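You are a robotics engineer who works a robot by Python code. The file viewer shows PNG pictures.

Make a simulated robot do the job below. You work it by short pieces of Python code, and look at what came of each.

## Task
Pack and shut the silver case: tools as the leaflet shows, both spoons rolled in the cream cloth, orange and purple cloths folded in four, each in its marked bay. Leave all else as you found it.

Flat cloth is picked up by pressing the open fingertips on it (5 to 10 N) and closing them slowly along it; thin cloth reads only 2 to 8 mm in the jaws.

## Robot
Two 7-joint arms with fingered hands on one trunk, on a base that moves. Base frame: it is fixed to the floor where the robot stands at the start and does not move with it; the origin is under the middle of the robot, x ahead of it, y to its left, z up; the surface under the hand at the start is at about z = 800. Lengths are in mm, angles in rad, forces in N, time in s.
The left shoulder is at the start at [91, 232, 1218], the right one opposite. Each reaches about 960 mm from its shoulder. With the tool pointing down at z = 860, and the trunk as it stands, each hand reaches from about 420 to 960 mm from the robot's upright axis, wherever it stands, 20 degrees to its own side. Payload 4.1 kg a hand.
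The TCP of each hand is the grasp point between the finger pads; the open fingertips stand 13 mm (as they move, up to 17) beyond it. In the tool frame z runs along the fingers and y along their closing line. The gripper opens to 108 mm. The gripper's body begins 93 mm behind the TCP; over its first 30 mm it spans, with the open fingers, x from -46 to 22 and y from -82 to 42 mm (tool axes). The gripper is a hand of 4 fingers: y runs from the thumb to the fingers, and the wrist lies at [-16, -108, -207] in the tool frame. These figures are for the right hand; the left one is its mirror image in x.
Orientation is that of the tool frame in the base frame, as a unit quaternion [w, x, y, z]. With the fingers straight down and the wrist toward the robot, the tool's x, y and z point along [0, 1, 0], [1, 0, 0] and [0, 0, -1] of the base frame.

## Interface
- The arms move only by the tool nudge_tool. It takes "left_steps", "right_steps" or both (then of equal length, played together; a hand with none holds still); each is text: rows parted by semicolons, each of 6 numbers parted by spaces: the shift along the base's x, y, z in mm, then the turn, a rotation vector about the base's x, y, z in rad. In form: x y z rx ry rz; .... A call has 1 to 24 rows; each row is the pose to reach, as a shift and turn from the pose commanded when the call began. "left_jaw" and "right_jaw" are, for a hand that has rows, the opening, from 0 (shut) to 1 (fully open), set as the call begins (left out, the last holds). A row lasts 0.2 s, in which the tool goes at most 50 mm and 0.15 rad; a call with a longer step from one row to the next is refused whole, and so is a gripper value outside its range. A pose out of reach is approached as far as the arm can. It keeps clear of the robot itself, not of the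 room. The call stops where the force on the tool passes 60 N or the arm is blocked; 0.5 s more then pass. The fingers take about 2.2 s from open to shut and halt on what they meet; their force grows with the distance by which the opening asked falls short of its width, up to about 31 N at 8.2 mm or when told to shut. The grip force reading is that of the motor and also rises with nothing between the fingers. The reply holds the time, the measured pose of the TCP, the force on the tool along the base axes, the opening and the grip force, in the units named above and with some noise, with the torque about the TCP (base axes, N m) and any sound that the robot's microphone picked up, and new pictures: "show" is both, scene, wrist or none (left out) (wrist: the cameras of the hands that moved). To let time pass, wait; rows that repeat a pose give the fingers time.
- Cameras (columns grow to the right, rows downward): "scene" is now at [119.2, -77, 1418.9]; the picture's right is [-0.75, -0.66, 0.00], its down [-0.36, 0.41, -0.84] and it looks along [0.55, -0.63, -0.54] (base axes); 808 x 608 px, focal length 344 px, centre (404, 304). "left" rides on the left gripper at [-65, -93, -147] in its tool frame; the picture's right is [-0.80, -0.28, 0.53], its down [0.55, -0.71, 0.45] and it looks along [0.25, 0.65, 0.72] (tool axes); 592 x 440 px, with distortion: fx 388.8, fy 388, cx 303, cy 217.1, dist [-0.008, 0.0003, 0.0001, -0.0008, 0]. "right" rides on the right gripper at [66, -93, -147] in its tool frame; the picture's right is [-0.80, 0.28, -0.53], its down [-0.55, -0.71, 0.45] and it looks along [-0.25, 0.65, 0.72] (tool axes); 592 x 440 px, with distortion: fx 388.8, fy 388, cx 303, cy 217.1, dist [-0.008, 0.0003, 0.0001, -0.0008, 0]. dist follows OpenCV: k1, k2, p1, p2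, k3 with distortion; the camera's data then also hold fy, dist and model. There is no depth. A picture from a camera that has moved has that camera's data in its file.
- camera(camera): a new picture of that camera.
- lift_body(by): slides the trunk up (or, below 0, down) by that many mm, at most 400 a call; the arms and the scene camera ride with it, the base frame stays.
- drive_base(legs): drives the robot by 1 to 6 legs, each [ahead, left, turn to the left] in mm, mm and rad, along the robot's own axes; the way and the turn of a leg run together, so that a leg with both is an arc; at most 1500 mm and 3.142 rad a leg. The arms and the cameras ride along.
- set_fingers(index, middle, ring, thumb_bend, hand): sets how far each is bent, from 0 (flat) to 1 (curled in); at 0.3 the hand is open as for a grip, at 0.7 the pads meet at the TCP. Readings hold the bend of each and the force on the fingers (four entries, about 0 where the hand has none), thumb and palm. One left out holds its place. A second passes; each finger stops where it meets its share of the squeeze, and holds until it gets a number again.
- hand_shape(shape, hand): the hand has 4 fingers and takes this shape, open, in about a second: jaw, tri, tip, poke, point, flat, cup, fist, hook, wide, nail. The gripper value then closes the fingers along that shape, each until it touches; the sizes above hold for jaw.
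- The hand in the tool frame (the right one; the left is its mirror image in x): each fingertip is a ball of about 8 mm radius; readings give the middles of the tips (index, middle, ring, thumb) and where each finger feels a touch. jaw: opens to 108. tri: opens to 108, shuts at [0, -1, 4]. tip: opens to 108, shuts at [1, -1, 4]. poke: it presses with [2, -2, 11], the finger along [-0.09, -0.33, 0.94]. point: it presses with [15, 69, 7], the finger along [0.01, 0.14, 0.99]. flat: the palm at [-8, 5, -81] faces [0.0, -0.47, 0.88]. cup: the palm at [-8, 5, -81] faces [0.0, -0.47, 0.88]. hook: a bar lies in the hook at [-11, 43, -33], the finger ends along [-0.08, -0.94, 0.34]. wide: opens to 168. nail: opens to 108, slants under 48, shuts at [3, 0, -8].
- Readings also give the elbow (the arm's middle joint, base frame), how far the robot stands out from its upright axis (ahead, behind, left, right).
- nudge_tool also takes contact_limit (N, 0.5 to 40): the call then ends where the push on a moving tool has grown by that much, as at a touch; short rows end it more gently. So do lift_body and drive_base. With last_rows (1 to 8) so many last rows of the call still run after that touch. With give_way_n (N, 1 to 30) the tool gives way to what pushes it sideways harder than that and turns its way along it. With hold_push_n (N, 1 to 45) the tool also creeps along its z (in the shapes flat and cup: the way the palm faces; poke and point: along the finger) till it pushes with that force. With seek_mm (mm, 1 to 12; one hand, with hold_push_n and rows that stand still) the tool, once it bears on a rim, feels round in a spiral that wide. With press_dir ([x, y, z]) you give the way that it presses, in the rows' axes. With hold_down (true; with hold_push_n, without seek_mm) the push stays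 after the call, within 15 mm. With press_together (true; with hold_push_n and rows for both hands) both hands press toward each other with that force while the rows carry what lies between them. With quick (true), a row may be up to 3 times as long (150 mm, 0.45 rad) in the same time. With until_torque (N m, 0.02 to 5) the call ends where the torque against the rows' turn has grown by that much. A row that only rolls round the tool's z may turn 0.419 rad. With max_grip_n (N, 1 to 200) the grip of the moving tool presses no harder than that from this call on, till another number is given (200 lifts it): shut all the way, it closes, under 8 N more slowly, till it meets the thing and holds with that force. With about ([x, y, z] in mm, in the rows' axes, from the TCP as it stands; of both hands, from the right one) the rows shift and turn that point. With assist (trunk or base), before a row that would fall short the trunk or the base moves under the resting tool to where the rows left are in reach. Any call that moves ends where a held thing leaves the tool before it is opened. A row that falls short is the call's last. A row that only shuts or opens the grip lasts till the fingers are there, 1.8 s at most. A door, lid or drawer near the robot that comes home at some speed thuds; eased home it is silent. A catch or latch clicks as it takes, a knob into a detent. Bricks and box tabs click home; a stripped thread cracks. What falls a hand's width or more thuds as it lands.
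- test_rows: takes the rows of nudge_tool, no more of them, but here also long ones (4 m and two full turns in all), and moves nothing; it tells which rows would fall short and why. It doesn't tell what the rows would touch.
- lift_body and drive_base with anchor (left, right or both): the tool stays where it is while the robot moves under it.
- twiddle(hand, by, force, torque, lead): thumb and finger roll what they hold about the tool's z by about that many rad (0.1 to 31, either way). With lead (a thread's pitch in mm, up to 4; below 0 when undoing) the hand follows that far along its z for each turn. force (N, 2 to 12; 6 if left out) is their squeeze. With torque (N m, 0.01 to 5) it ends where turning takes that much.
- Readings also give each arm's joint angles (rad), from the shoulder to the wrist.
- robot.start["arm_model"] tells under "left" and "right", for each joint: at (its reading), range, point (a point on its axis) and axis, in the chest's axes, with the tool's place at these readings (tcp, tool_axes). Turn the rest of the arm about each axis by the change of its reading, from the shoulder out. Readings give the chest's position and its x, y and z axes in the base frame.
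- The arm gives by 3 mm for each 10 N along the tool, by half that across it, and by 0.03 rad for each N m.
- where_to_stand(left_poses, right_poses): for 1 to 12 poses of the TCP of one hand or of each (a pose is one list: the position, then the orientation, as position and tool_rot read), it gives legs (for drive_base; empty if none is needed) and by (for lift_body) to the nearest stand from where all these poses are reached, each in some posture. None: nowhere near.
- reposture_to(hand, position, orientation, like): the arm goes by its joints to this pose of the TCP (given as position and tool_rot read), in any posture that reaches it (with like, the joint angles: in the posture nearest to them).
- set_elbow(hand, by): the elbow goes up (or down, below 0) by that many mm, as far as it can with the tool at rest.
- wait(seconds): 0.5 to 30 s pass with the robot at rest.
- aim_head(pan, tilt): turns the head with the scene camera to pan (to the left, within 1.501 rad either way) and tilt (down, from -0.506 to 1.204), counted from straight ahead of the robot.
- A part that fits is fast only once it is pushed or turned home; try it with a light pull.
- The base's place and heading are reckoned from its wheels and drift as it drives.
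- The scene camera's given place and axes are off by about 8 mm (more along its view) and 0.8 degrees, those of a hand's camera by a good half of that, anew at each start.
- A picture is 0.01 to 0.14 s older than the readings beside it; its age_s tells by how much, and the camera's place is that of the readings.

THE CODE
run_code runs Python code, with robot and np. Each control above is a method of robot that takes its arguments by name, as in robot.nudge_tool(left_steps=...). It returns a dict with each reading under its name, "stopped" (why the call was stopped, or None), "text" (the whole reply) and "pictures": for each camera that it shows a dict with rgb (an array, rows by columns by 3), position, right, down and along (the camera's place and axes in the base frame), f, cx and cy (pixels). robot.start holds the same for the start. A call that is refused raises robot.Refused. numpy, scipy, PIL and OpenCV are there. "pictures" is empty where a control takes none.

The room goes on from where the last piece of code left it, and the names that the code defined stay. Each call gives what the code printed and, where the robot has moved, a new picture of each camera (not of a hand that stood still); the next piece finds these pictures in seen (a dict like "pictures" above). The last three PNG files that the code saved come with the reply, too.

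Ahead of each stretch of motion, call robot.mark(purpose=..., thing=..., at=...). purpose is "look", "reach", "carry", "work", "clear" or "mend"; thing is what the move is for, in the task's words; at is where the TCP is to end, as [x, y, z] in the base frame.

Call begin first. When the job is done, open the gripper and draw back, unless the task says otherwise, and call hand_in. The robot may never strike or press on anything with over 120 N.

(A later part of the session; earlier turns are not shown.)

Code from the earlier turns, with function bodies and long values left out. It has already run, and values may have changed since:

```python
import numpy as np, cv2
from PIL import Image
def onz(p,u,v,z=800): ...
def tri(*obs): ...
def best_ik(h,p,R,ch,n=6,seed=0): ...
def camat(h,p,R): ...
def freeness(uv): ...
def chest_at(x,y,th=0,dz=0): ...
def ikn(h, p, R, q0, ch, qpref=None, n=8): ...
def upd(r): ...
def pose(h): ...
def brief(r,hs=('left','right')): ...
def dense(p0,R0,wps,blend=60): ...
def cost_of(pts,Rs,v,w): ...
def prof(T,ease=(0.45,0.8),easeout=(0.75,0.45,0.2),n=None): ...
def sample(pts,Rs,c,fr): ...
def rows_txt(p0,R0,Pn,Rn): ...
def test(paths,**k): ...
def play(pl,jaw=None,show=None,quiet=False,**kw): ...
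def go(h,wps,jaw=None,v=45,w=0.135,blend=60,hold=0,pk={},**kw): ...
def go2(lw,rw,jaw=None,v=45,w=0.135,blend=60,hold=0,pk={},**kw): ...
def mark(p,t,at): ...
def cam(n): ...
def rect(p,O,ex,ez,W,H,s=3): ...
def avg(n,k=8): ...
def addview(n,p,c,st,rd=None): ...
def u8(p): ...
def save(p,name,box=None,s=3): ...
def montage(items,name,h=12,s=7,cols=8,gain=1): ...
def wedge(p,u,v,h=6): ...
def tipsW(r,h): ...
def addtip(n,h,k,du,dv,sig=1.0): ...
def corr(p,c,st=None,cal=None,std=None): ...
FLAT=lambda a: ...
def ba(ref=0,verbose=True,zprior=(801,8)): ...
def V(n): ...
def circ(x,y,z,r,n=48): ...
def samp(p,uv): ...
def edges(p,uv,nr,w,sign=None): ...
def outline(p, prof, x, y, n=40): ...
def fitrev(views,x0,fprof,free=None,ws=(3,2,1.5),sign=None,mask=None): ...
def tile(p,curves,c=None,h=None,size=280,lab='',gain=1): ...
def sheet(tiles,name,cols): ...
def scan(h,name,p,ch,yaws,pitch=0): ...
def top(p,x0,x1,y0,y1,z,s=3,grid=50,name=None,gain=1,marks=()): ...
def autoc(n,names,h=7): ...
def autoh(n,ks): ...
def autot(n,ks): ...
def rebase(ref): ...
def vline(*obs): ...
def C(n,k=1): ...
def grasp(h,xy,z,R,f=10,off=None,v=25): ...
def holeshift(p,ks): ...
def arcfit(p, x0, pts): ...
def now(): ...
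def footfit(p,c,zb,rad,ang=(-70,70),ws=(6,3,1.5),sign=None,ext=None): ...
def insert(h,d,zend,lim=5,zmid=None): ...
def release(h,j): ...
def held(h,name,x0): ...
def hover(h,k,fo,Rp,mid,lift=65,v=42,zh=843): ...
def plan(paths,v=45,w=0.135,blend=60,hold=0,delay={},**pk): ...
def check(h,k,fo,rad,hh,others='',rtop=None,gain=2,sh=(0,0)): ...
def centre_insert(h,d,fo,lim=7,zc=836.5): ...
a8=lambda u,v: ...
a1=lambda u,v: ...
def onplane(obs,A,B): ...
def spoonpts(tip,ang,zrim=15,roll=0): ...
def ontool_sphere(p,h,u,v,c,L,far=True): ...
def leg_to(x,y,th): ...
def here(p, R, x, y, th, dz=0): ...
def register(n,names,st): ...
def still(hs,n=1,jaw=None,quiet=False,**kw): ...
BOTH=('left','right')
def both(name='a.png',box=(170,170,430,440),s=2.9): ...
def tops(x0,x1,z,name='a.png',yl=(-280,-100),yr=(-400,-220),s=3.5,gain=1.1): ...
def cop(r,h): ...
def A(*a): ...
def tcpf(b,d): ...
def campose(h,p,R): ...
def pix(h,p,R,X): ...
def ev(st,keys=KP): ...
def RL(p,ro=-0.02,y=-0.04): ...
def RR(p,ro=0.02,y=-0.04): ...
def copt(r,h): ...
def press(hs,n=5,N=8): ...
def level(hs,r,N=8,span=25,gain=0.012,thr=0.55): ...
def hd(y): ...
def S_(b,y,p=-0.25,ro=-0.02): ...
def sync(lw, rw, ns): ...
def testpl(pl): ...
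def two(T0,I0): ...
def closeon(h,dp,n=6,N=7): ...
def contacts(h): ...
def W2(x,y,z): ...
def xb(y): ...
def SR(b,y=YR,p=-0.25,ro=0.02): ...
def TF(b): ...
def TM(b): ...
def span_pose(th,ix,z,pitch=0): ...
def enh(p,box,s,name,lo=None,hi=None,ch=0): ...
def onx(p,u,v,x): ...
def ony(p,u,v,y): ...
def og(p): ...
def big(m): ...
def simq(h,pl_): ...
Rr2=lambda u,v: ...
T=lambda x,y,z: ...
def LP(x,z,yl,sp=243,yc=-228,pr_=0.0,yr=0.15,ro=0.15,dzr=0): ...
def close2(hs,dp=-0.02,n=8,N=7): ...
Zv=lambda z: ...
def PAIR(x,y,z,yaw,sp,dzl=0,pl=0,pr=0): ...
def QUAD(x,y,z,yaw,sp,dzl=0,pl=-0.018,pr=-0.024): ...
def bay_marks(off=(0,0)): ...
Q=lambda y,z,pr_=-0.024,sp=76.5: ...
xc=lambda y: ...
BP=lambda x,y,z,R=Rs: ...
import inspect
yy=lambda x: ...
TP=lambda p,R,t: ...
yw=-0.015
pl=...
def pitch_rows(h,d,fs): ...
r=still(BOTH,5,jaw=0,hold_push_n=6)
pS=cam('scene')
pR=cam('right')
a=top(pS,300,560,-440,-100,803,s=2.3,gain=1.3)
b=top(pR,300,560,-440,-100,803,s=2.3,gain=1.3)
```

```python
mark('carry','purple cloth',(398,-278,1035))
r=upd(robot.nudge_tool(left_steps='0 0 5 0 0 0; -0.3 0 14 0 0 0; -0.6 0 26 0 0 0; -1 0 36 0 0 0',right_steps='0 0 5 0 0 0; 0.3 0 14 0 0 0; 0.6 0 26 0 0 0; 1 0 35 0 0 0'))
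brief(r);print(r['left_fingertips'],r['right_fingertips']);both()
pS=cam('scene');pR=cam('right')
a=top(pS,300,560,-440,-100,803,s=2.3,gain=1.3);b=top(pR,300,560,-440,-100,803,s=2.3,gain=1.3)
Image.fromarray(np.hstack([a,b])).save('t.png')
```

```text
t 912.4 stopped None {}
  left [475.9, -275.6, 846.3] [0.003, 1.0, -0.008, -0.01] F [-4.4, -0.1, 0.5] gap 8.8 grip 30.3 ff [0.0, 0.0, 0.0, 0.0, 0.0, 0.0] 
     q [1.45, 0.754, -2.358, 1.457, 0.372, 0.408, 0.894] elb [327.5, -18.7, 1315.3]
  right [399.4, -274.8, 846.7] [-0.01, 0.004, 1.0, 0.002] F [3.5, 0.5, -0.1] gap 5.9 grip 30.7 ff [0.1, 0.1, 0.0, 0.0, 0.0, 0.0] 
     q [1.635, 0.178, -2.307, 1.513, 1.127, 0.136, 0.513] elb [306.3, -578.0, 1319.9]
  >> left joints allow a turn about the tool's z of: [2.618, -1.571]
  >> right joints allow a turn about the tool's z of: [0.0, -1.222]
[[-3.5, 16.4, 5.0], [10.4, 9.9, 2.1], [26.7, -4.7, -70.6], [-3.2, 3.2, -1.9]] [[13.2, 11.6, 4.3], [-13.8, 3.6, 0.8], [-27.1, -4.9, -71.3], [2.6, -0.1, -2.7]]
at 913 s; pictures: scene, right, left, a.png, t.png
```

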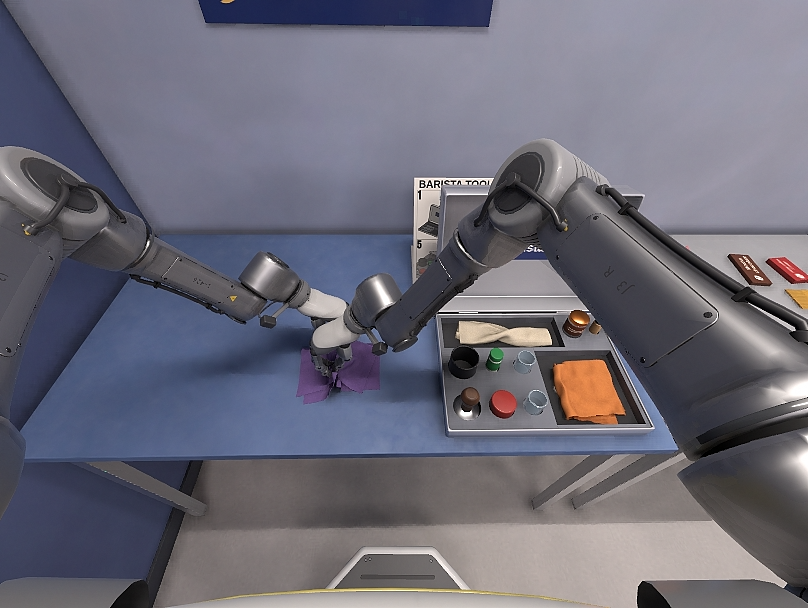

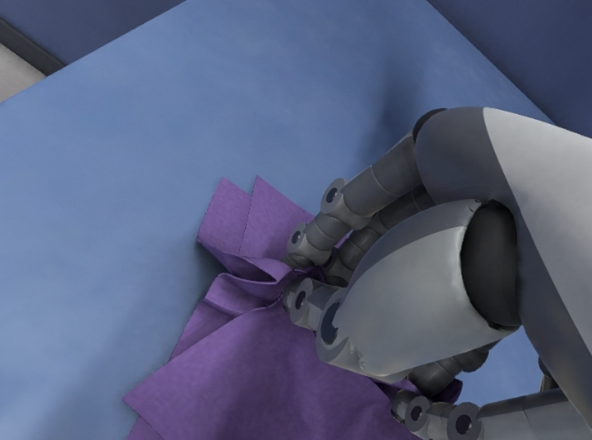

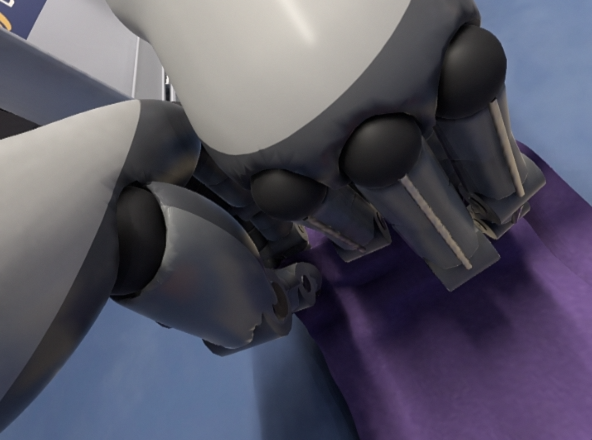

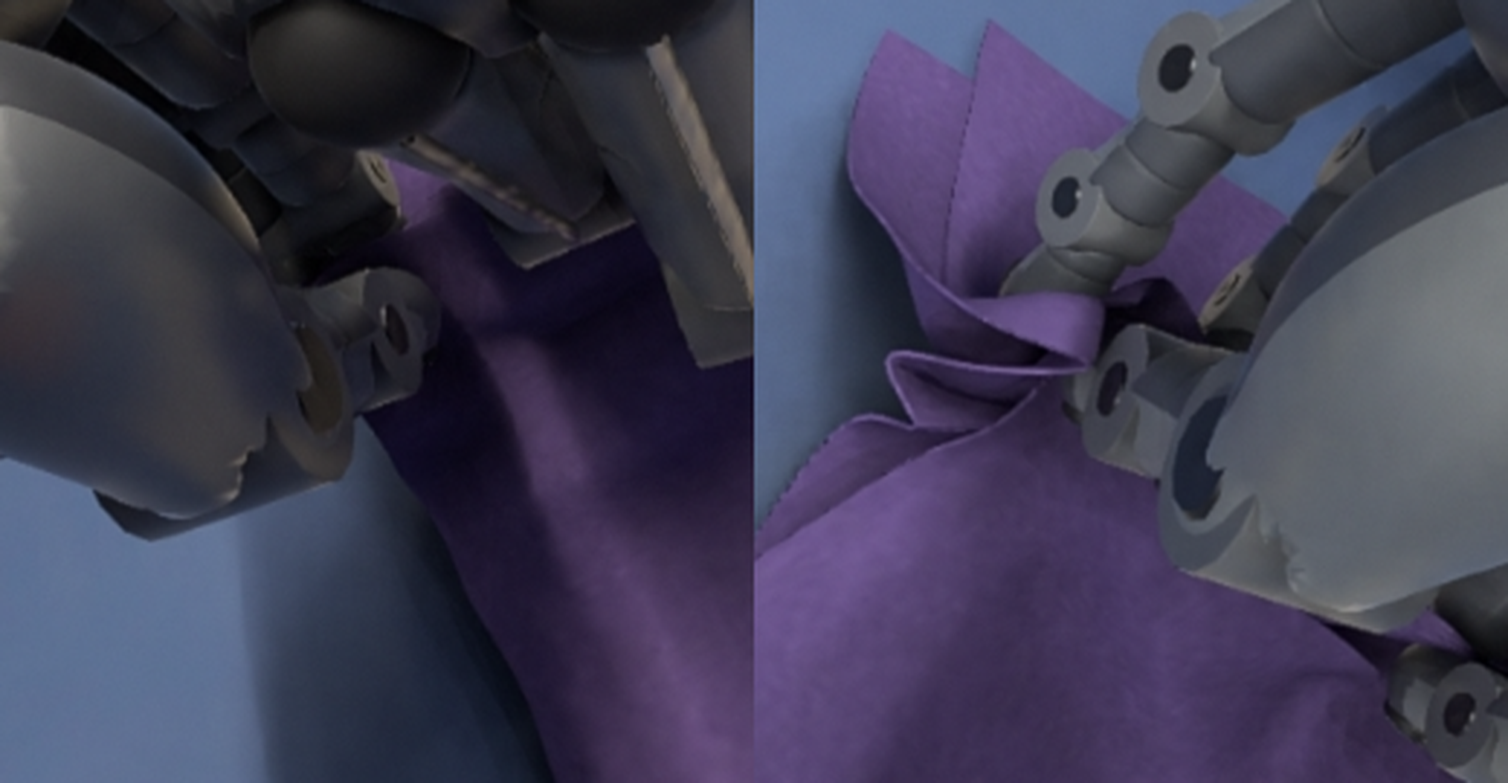

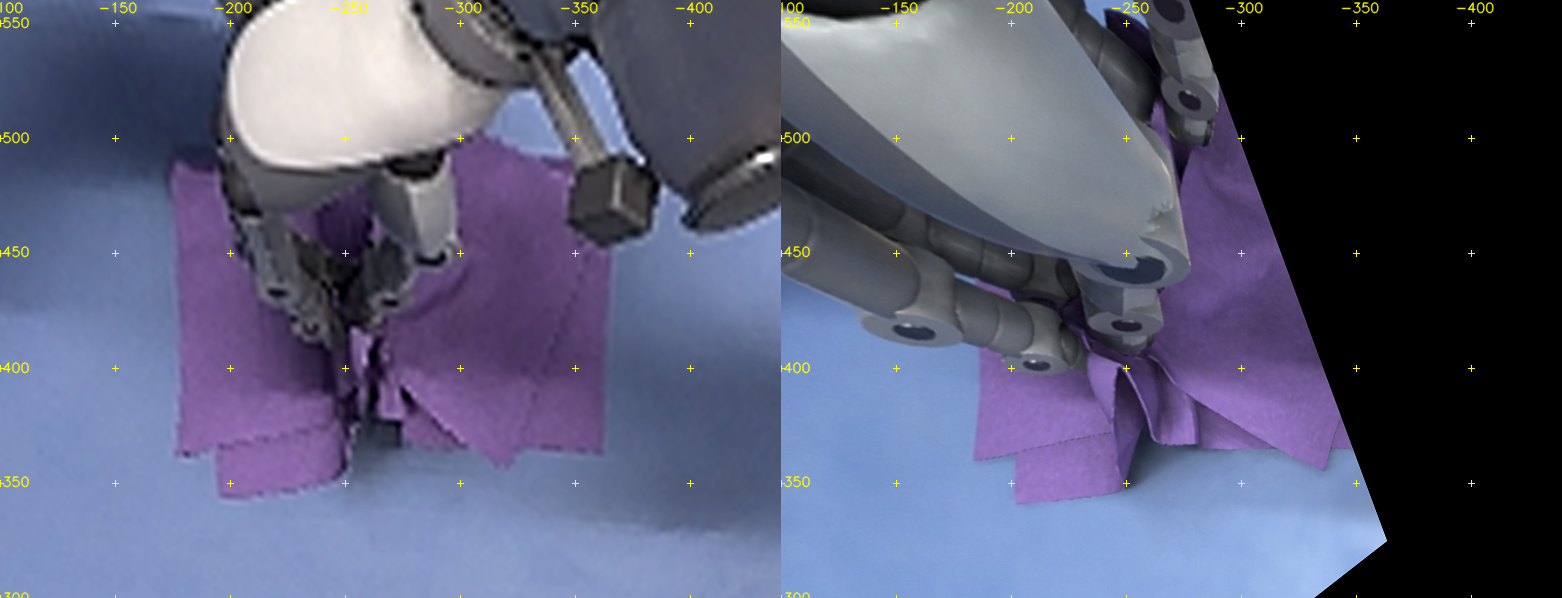

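```python
sq=74.3
W=[QUAD(437.5,-275.5,858,yw,sq,0,0.006,0.006),QUAD(432,-276,950,-0.04,sq,0,0.006,0.006)]
pl=sync([w[0] for w in W],[w[1] for w in W],[2,6])
if testpl(pl):
    r=play(pl);print(r['left_fingertips'],r['right_fingertips']);both()
    pS=cam('scene');save(pS,'s1.png',(250,280,430,420),6)
```

```text
11 rows; every row is in reach
t 916.0 stopped None {}
  left [469.1, -275.6, 949.6] [0.003, 1.0, -0.018, -0.011] F [-2.2, 0.8, 0.2] gap 7.9 grip 31.1 ff [0.0, 0.0, 0.1, 0.0, 0.0, 0.1] 
     q [1.655, 0.876, -2.388, 1.63, 0.215, 0.438, 1.086] elb [315.7, -0.5, 1398.9]
  right [392.8, -274.2, 949.8] [-0.012, 0.021, 1.0, 0.006] F [2.8, -0.4, -0.8] gap 0.5 grip 31.0 ff [0.0, 0.0, 0.1, 0.1, 0.0, 0.0] 
     q [1.817, 0.307, -2.225, 1.735, 1.145, 0.068, 0.59] elb [303.2, -600.7, 1407.7]
  >> left joints allow a turn about the tool's z of: [2.618, -1.571]
  >> right joints allow a turn about the tool's z of: [0.0, -1.396]
[[-5.4, 17.0, 5.3], [8.9, 9.6, 2.1], [26.7, -4.7, -70.6], [-3.2, 3.2, -1.9]] [[13.5, 12.3, 4.5], [-10.6, 6.1, 2.6], [-27.1, -4.9, -71.3], [2.9, 1.0, -1.0]]
at 916 s; pictures: scene, right, left, a.png, s1.png
```

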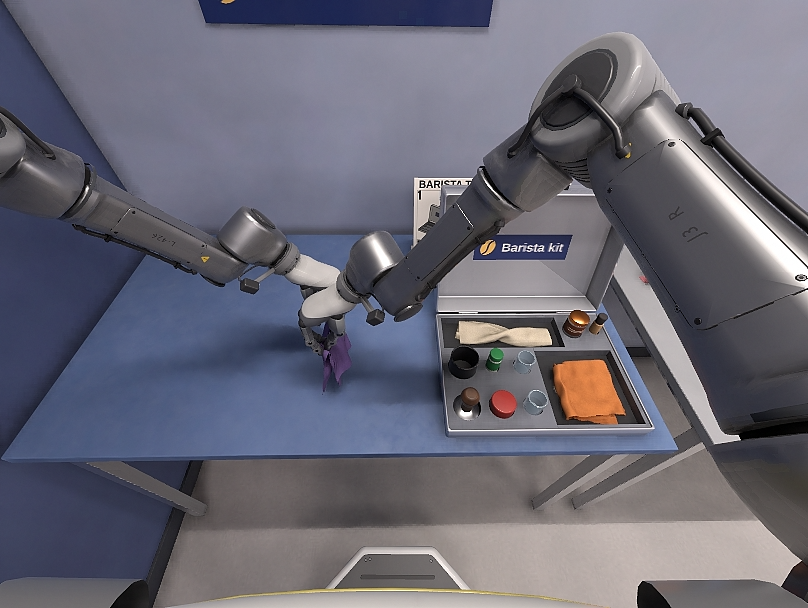

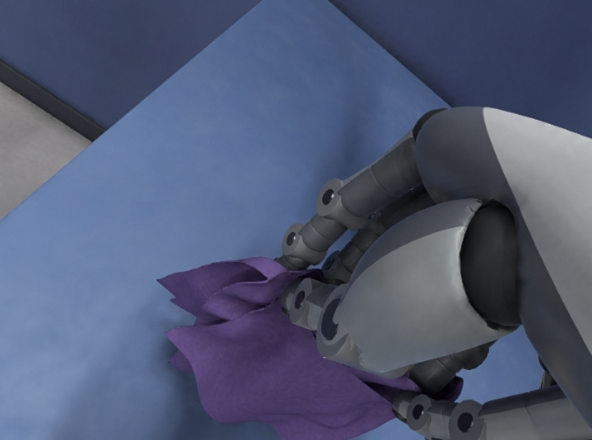

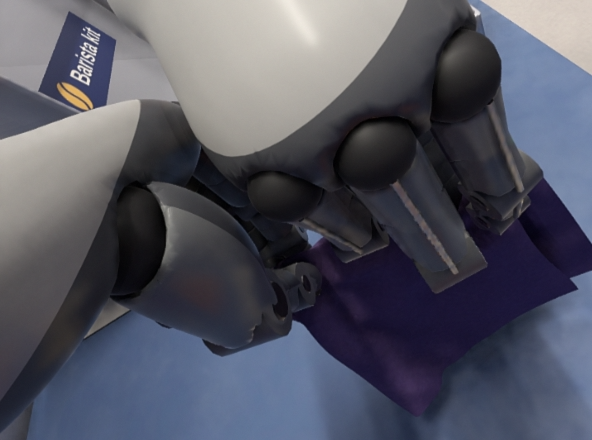

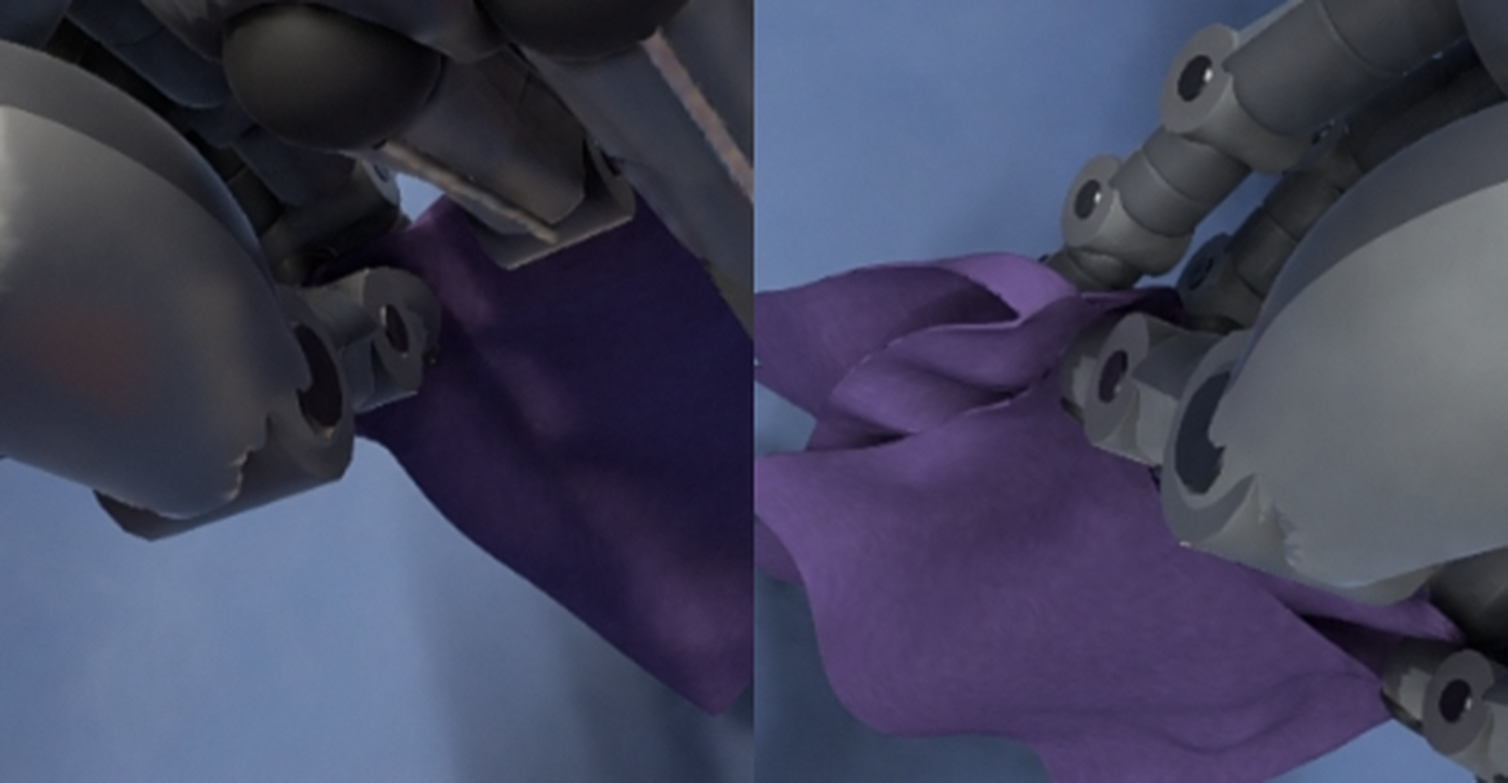

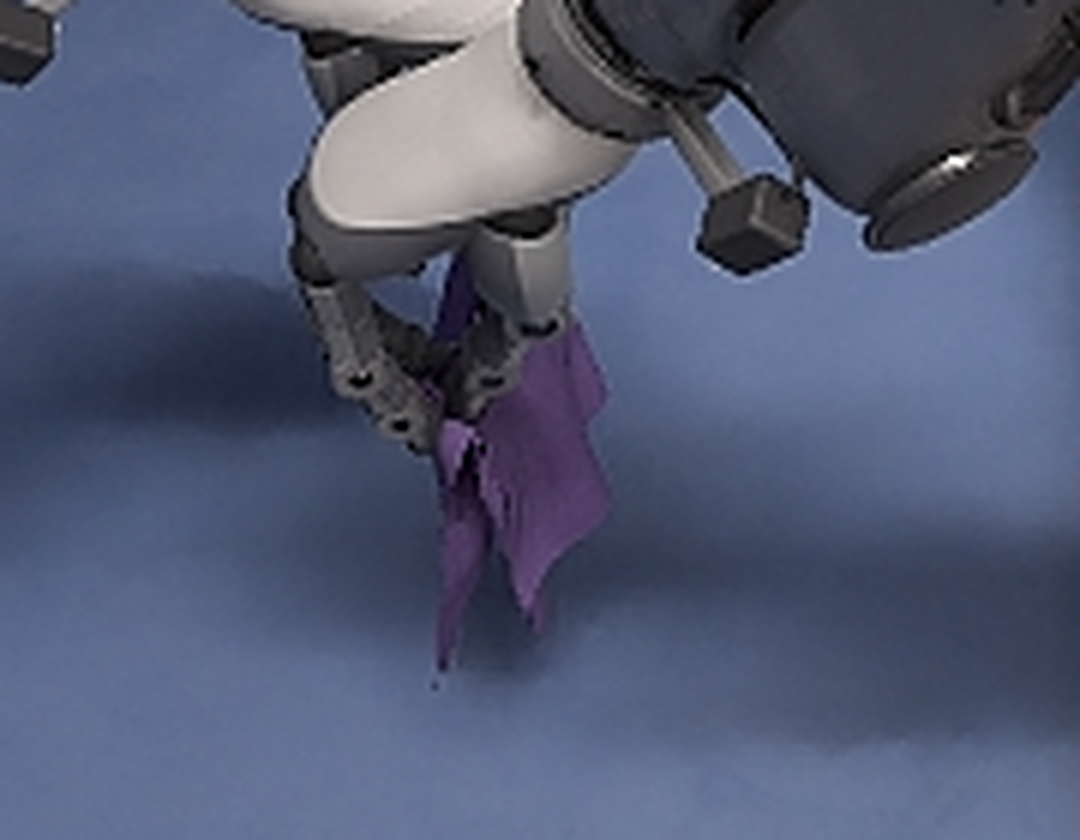

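```python
sq=73.3
W=[QUAD(425,-276,965,-0.045,sq,0,0.0,0.0),QUAD(360,-275,1035,-0.085,sq,0,-0.005,-0.005)]
pl=sync([w[0] for w in W],[w[1] for w in W],[2,6])
if testpl(pl):
    r=play(pl);print(r['left_fingertips'],r['right_fingertips']);both()
    pS=cam('scene');save(pS,'s1.png',(250,280,430,440),6)
    print(np.linalg.norm(pose('left')[0]-pose('right')[0]))
```

```text
11 rows; every row is in reach
t 919.0 stopped None {}
  left [396.1, -278.8, 1035.5] [-0.002, 0.999, -0.043, -0.011] F [-0.2, 0.3, -0.3] gap 7.9 grip 31.2 ff [0.1, 0.0, 0.0, 0.1, 0.1, 0.0] 
     q [1.857, 1.026, -2.423, 1.92, -0.014, 0.384, 1.3] elb [276.1, 32.2, 1470.1]
  right [323.7, -272.6, 1035.3] [-0.01, 0.045, 0.999, -0.001] F [0.6, 0.0, -0.2] gap 0.5 grip 30.9 ff [0.1, 0.1, 0.0, 0.1, 0.0, 0.0] 
     q [1.803, 0.508, -1.95, 2.063, 0.997, -0.297, 0.749] elb [293.4, -668.0, 1428.6]
  >> left joints allow a turn about the tool's z of: [2.618, -1.571]
  >> right joints allow a turn about the tool's z of: [2.443, -0.175]
[[-5.4, 17.0, 5.3], [8.9, 9.6, 2.1], [26.7, -4.7, -70.6], [-3.2, 3.2, -1.9]] [[13.5, 12.3, 4.5], [-10.6, 6.1, 2.6], [-27.1, -4.9, -71.3], [2.9, 1.0, -1.0]]
72.66525992522152
at 919 s; pictures: scene, right, left, a.png, s1.png
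```

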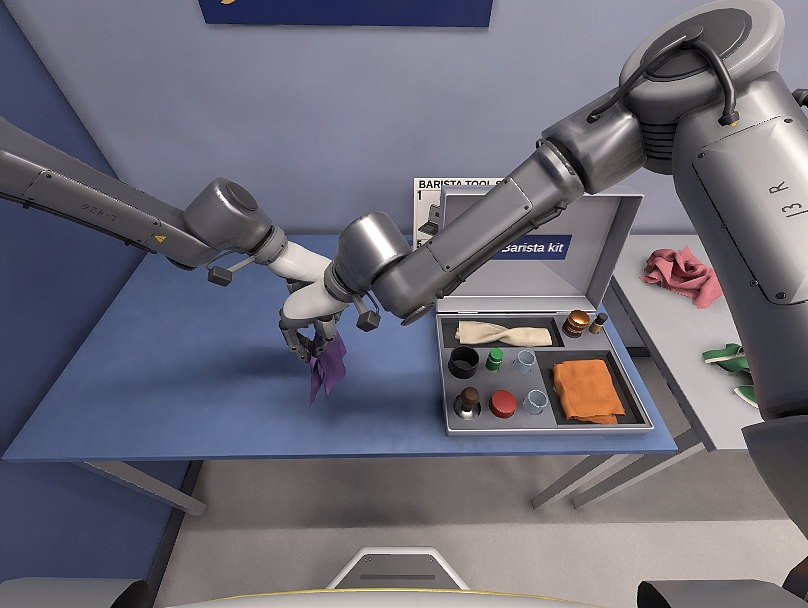

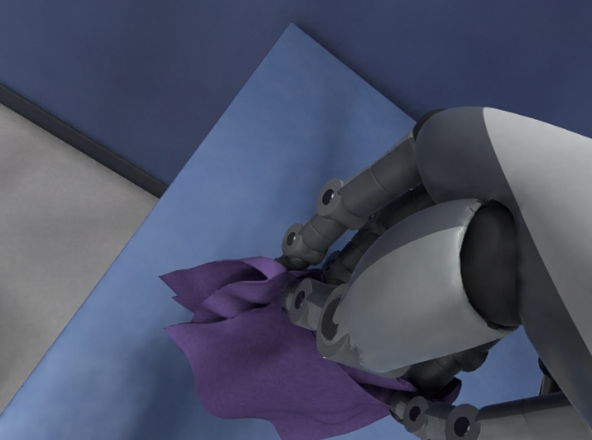

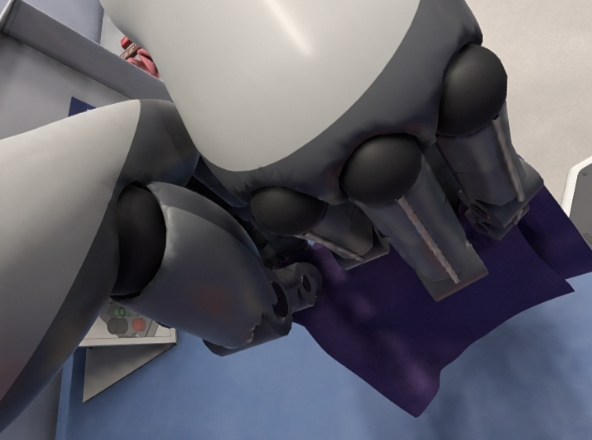

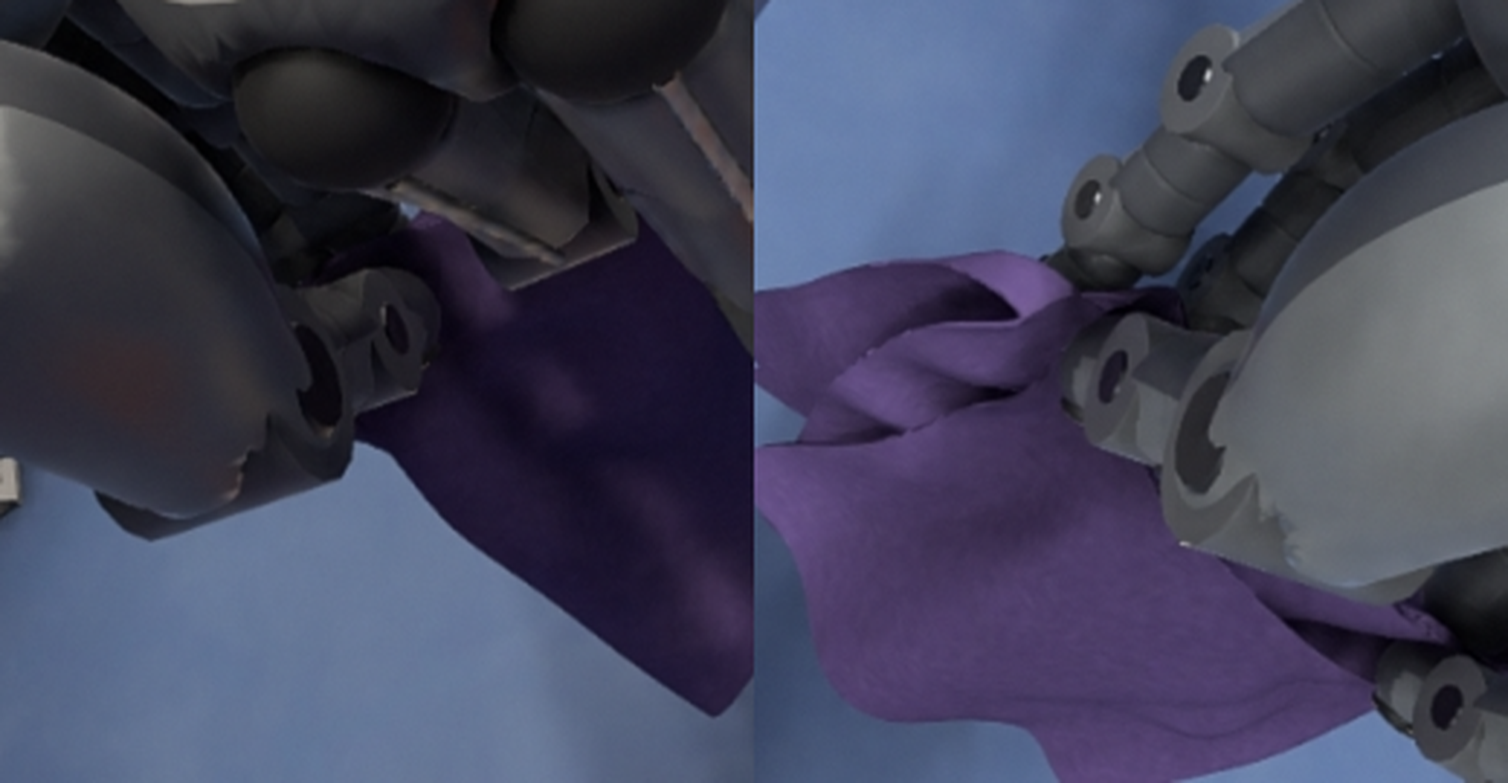

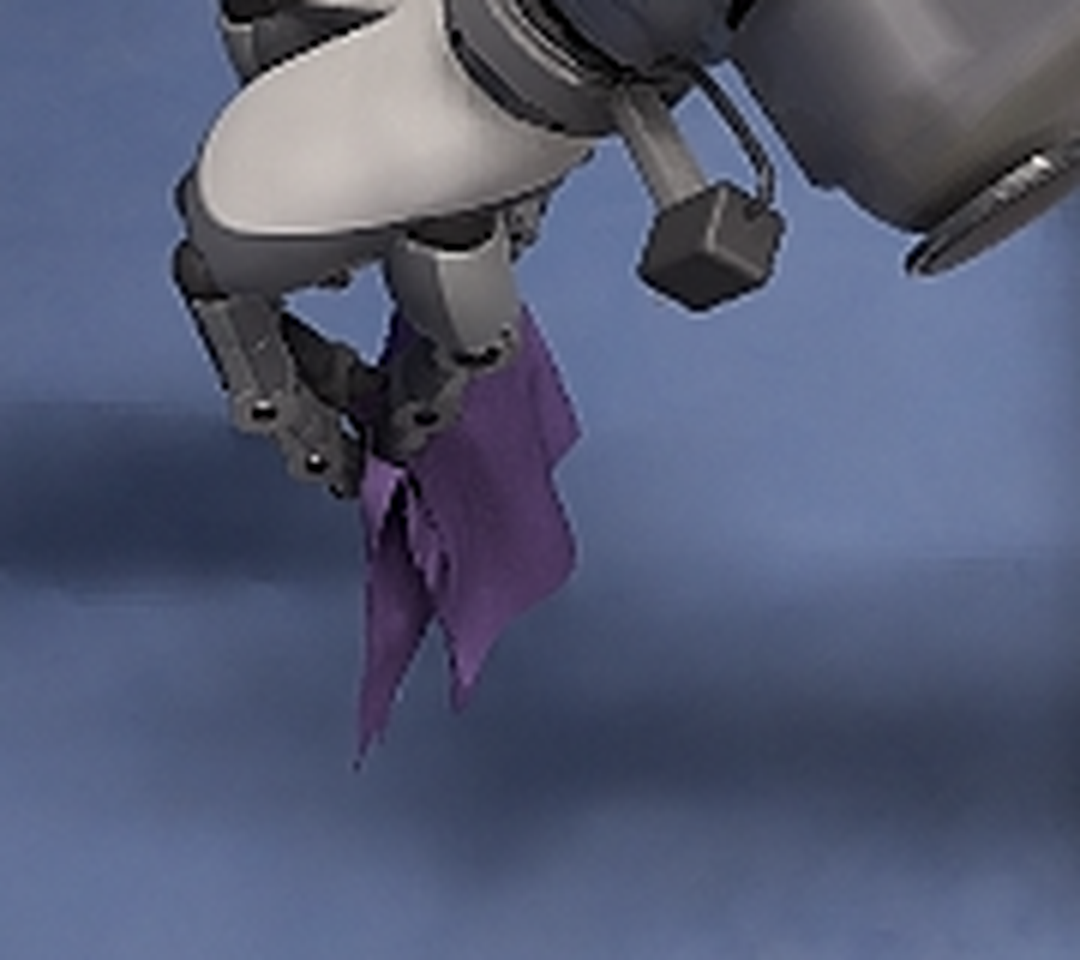

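```python
mark('carry','purple cloth',(355,-742,1035))
r=upd(robot.drive_base(legs=[[0,-465,0]]));brief(r)
print([l for l in r['text'].split('\n') if l.startswith('robot x')])
pS=cam('scene');pR=cam('right');pL=cam('left')
top(pS,180,580,-1000,-600,831,s=2.3,name='t.png',gain=1.3,marks=bay_marks())
print(r['left_fingertips'],r['right_fingertips'])
```

```text
t 922.7 stopped None {}
  left [352.6, -752.1, 1037.1] [-0.002, 0.999, -0.043, -0.011] F [-1.7, 0.5, -0.4] gap 7.9 grip 30.5 ff [0.0, 0.1, 0.0, 0.1, 0.1, 0.0] 
     q [1.857, 1.026, -2.421, 1.92, -0.014, 0.384, 1.3] elb [236.6, -442.6, 1471.7]
  right [279.5, -747.0, 1034.2] [-0.01, 0.044, 0.999, -0.003] F [0.8, 0.5, 1.0] gap 0.5 grip 30.6 ff [0.0, 0.0, 0.0, 0.0, 0.0, 0.0] 
     q [1.806, 0.506, -1.953, 2.063, 1.002, -0.295, 0.747] elb [250.1, -1142.2, 1431.2]
['robot x, y, heading: [-186.6, -842.6, -0.091]']
[[-5.4, 17.0, 5.3], [8.9, 9.6, 2.1], [26.7, -4.7, -70.6], [-3.2, 3.2, -1.9]] [[13.5, 12.3, 4.5], [-10.6, 6.1, 2.6], [-27.1, -4.9, -71.3], [2.9, 1.0, -1.0]]
at 923 s; pictures: scene, right, left, t.png
```

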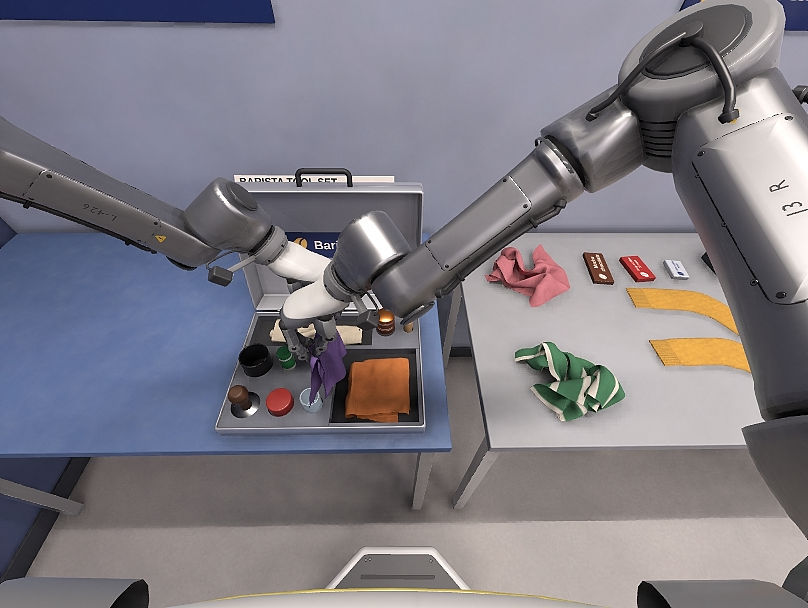

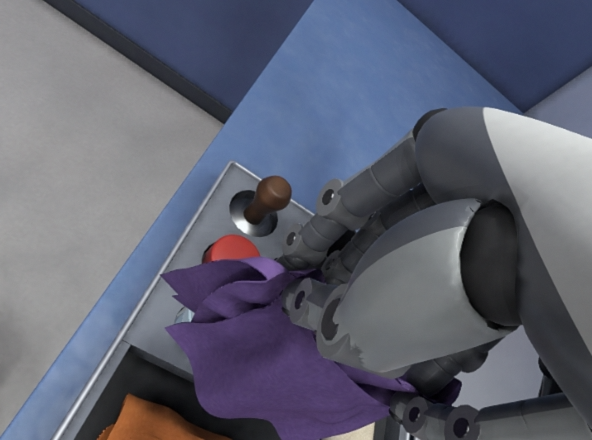

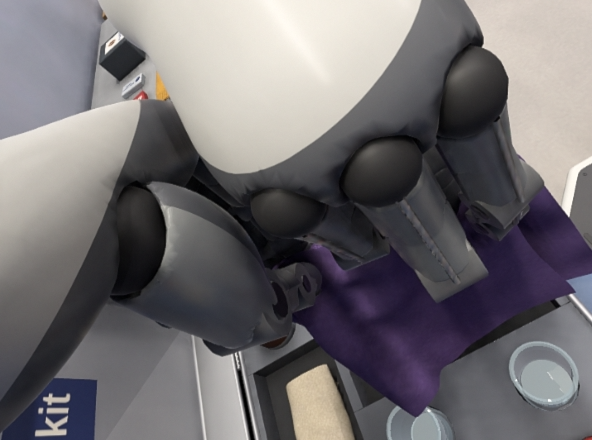

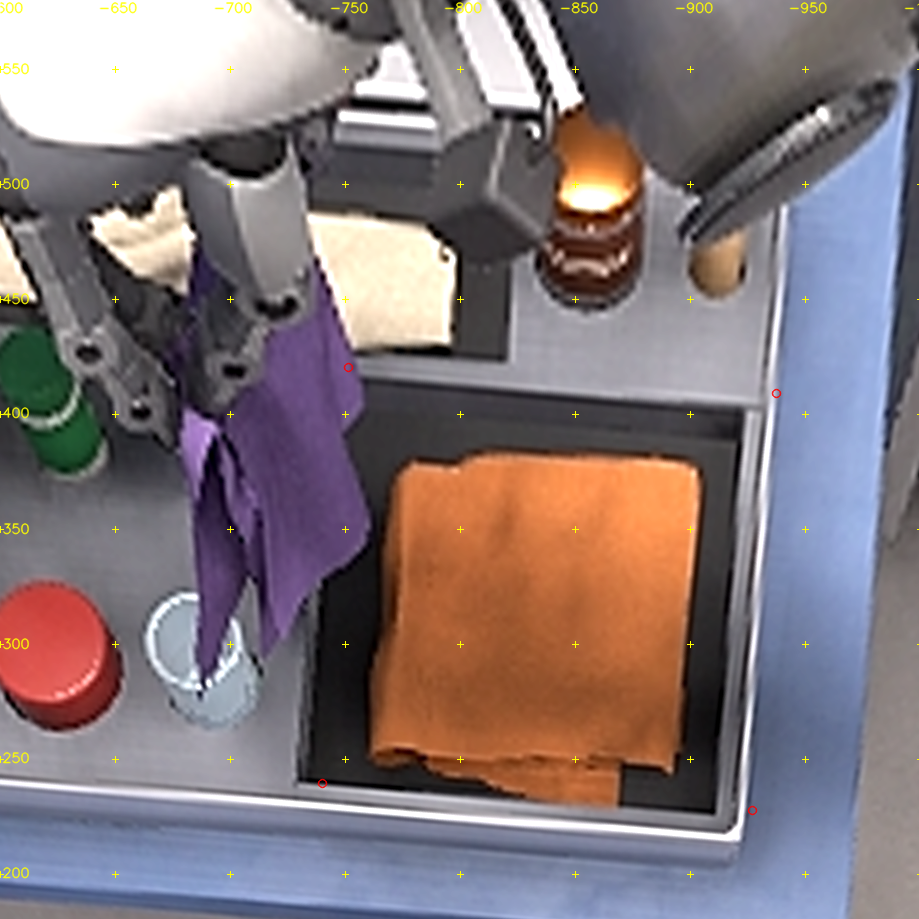

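```python
a=top(pR,180,460,-860,-620,831,s=2.8,gain=1.8,marks=bay_marks());b=top(pL,240,520,-860,-620,831,s=2.8,gain=1.8,marks=bay_marks())
Image.fromarray(np.hstack([a,b])).save('t.png')
save(pS,'s1.png',(290,320,370,420),10)
save(pR,'s2.png',(140,240,420,440),4)
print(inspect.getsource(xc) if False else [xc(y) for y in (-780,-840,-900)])
```

```text
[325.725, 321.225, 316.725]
at 923 s; pictures: t.png, s1.png, s2.png
```

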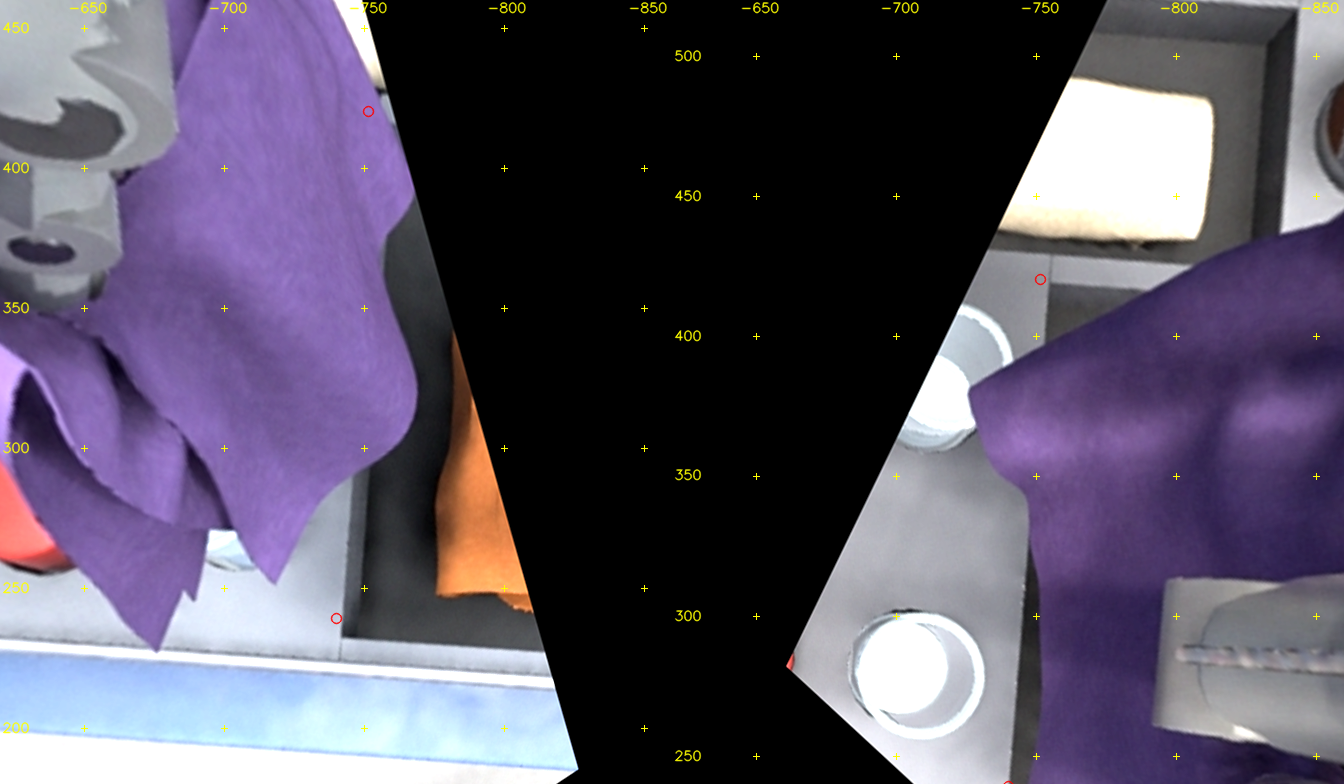

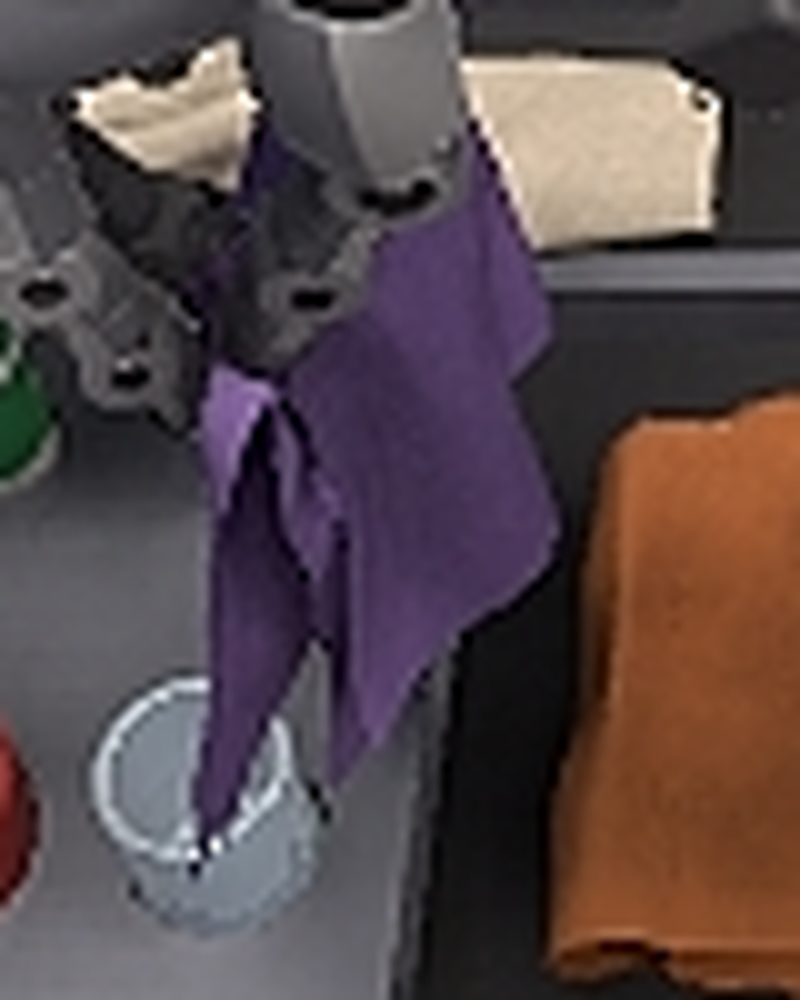

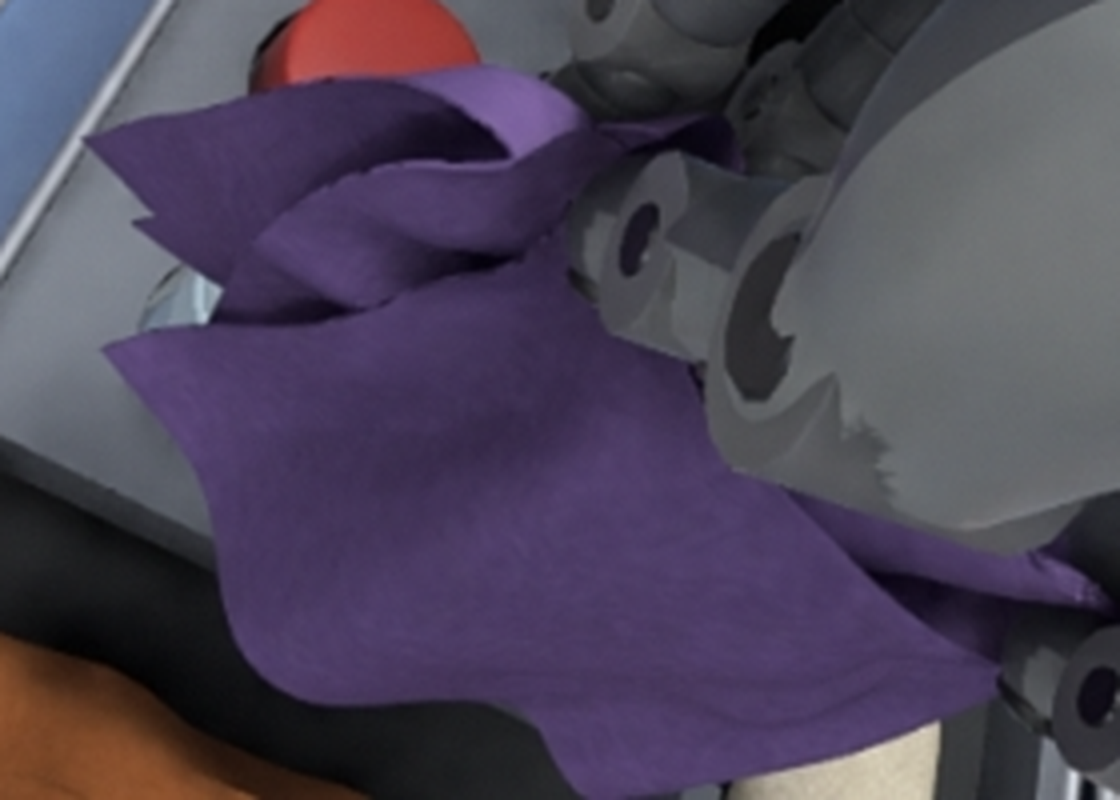

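```python
print('B',tri((pS,310.3,405),(pR,161.3,275)))
print('A',tri((pS,309.5,407),(pR,173,295.5)))
print('C',tri((pS,323.5,399),(pR,165.8,327.3)))
print('bulge',tri((pS,345.5,374),(pR,207,408)))
print('A-L',tri((pL,577,291),(pR,173,295.5)))
print('farleft', onz(pL,418,417,915), onz(pL,418,417,925))
print(pose('left')[0],pose('right')[0])
top(pS,180,450,-980,-700,818,s=3,name='t.png',gain=1.3,marks=bay_marks((0,10)));
```

```text
B (array([ 223.6 , -721.22,  944.85]), [4.6, 4.6])
A (array([ 241.13, -710.38,  899.04]), [6.1, 6.1])
C (array([ 242.67, -741.38,  924.67]), [6.6, 6.6])
bulge (array([ 278.81, -782.46,  948.  ]), [5.2, 5.2])
A-L (array([ 237.3 , -722.24,  913.09]), [0.2, 0.2])
farleft [ 360.51 -708.89  915.  ] [ 358.26 -706.9   925.  ]
[ 352.6 -752.1 1037.1] [ 279.5 -747.  1034.2]
at 923 s; pictures: t.png
```

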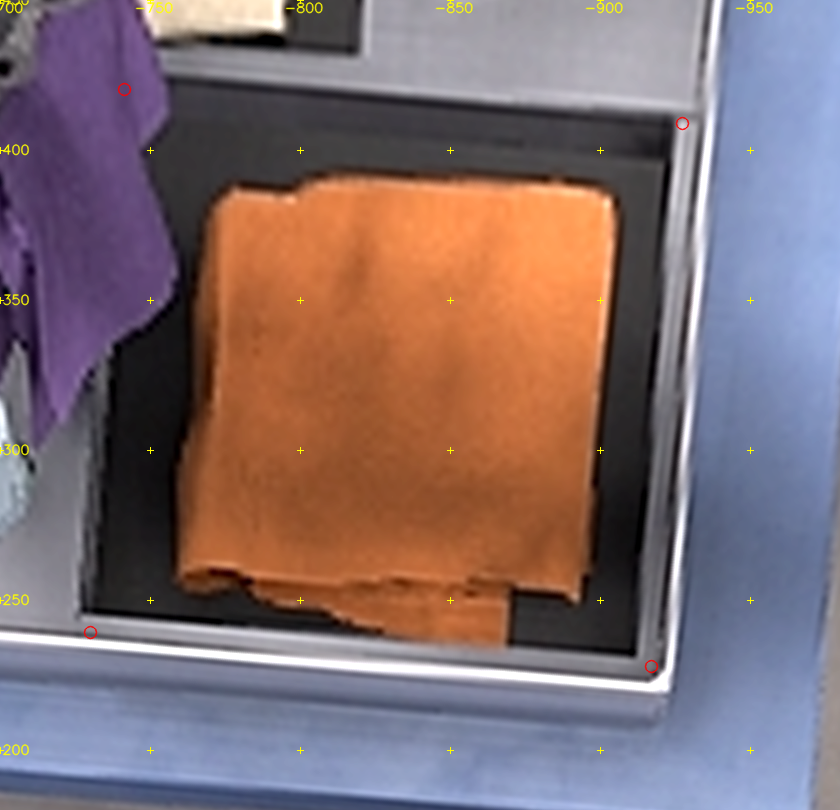

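```python
Q2=lambda y,z,pr_=-0.005,sp_=72.6:QUAD(xc(y)+16,y,z,-0.08,sp_,0,-0.005,pr_)
W=[Q2(-905,1012),Q2(-990,978),Q2(-990,948)]
W2=[Q2(-933,926),Q2(-881,892,-0.06),Q2(-831,857,-0.14),Q2(-804,844,-0.2)]
plall=sync([w[0] for w in W+W2],[w[1] for w in W+W2],[6,4,3,3,3,3,3])
ok=testpl(plall)
mark('carry','purple cloth',W2[-1][0][0])
if ok:
    pl=sync([w[0] for w in W],[w[1] for w in W],[7,5,3])
    r=play(pl);print(r['left_fingertips'],r['right_fingertips'])
    pS=cam('scene');save(pS,'s1.png',(320,280,520,450),5)
```

```text
28 rows; every row is in reach
t 928.1 stopped None {}
  left [362.6, -993.5, 947.9] [-0.005, 0.999, -0.04, -0.01] F [0.0, -0.1, -0.3] gap 7.9 grip 31.1 ff [0.1, 0.1, 0.0, 0.1, 0.1, 0.0] 
     q [1.714, 0.428, -2.244, 1.567, 0.183, 0.199, 1.442] elb [304.0, -642.7, 1382.4]
  right [290.5, -988.1, 947.5] [-0.011, 0.04, 0.999, -0.002] F [0.2, 0.4, -0.5] gap 0.5 grip 30.7 ff [0.1, 0.0, 0.0, 0.1, 0.1, 0.0] 
     q [1.702, 0.894, -2.334, 2.128, 0.913, 0.009, 0.363] elb [192.7, -1292.0, 1413.5]
  >> left joints allow a turn about the tool's z of: [2.618, -1.571]
  >> right joints allow a turn about the tool's z of: [2.618, -0.175]
[[-5.4, 17.0, 5.3], [8.9, 9.6, 2.1], [26.7, -4.7, -70.6], [-3.2, 3.2, -1.9]] [[13.5, 12.3, 4.5], [-10.6, 6.1, 2.6], [-27.1, -4.9, -71.3], [2.9, 1.0, -1.0]]
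at 928 s; pictures: scene, right, left, s1.png
```

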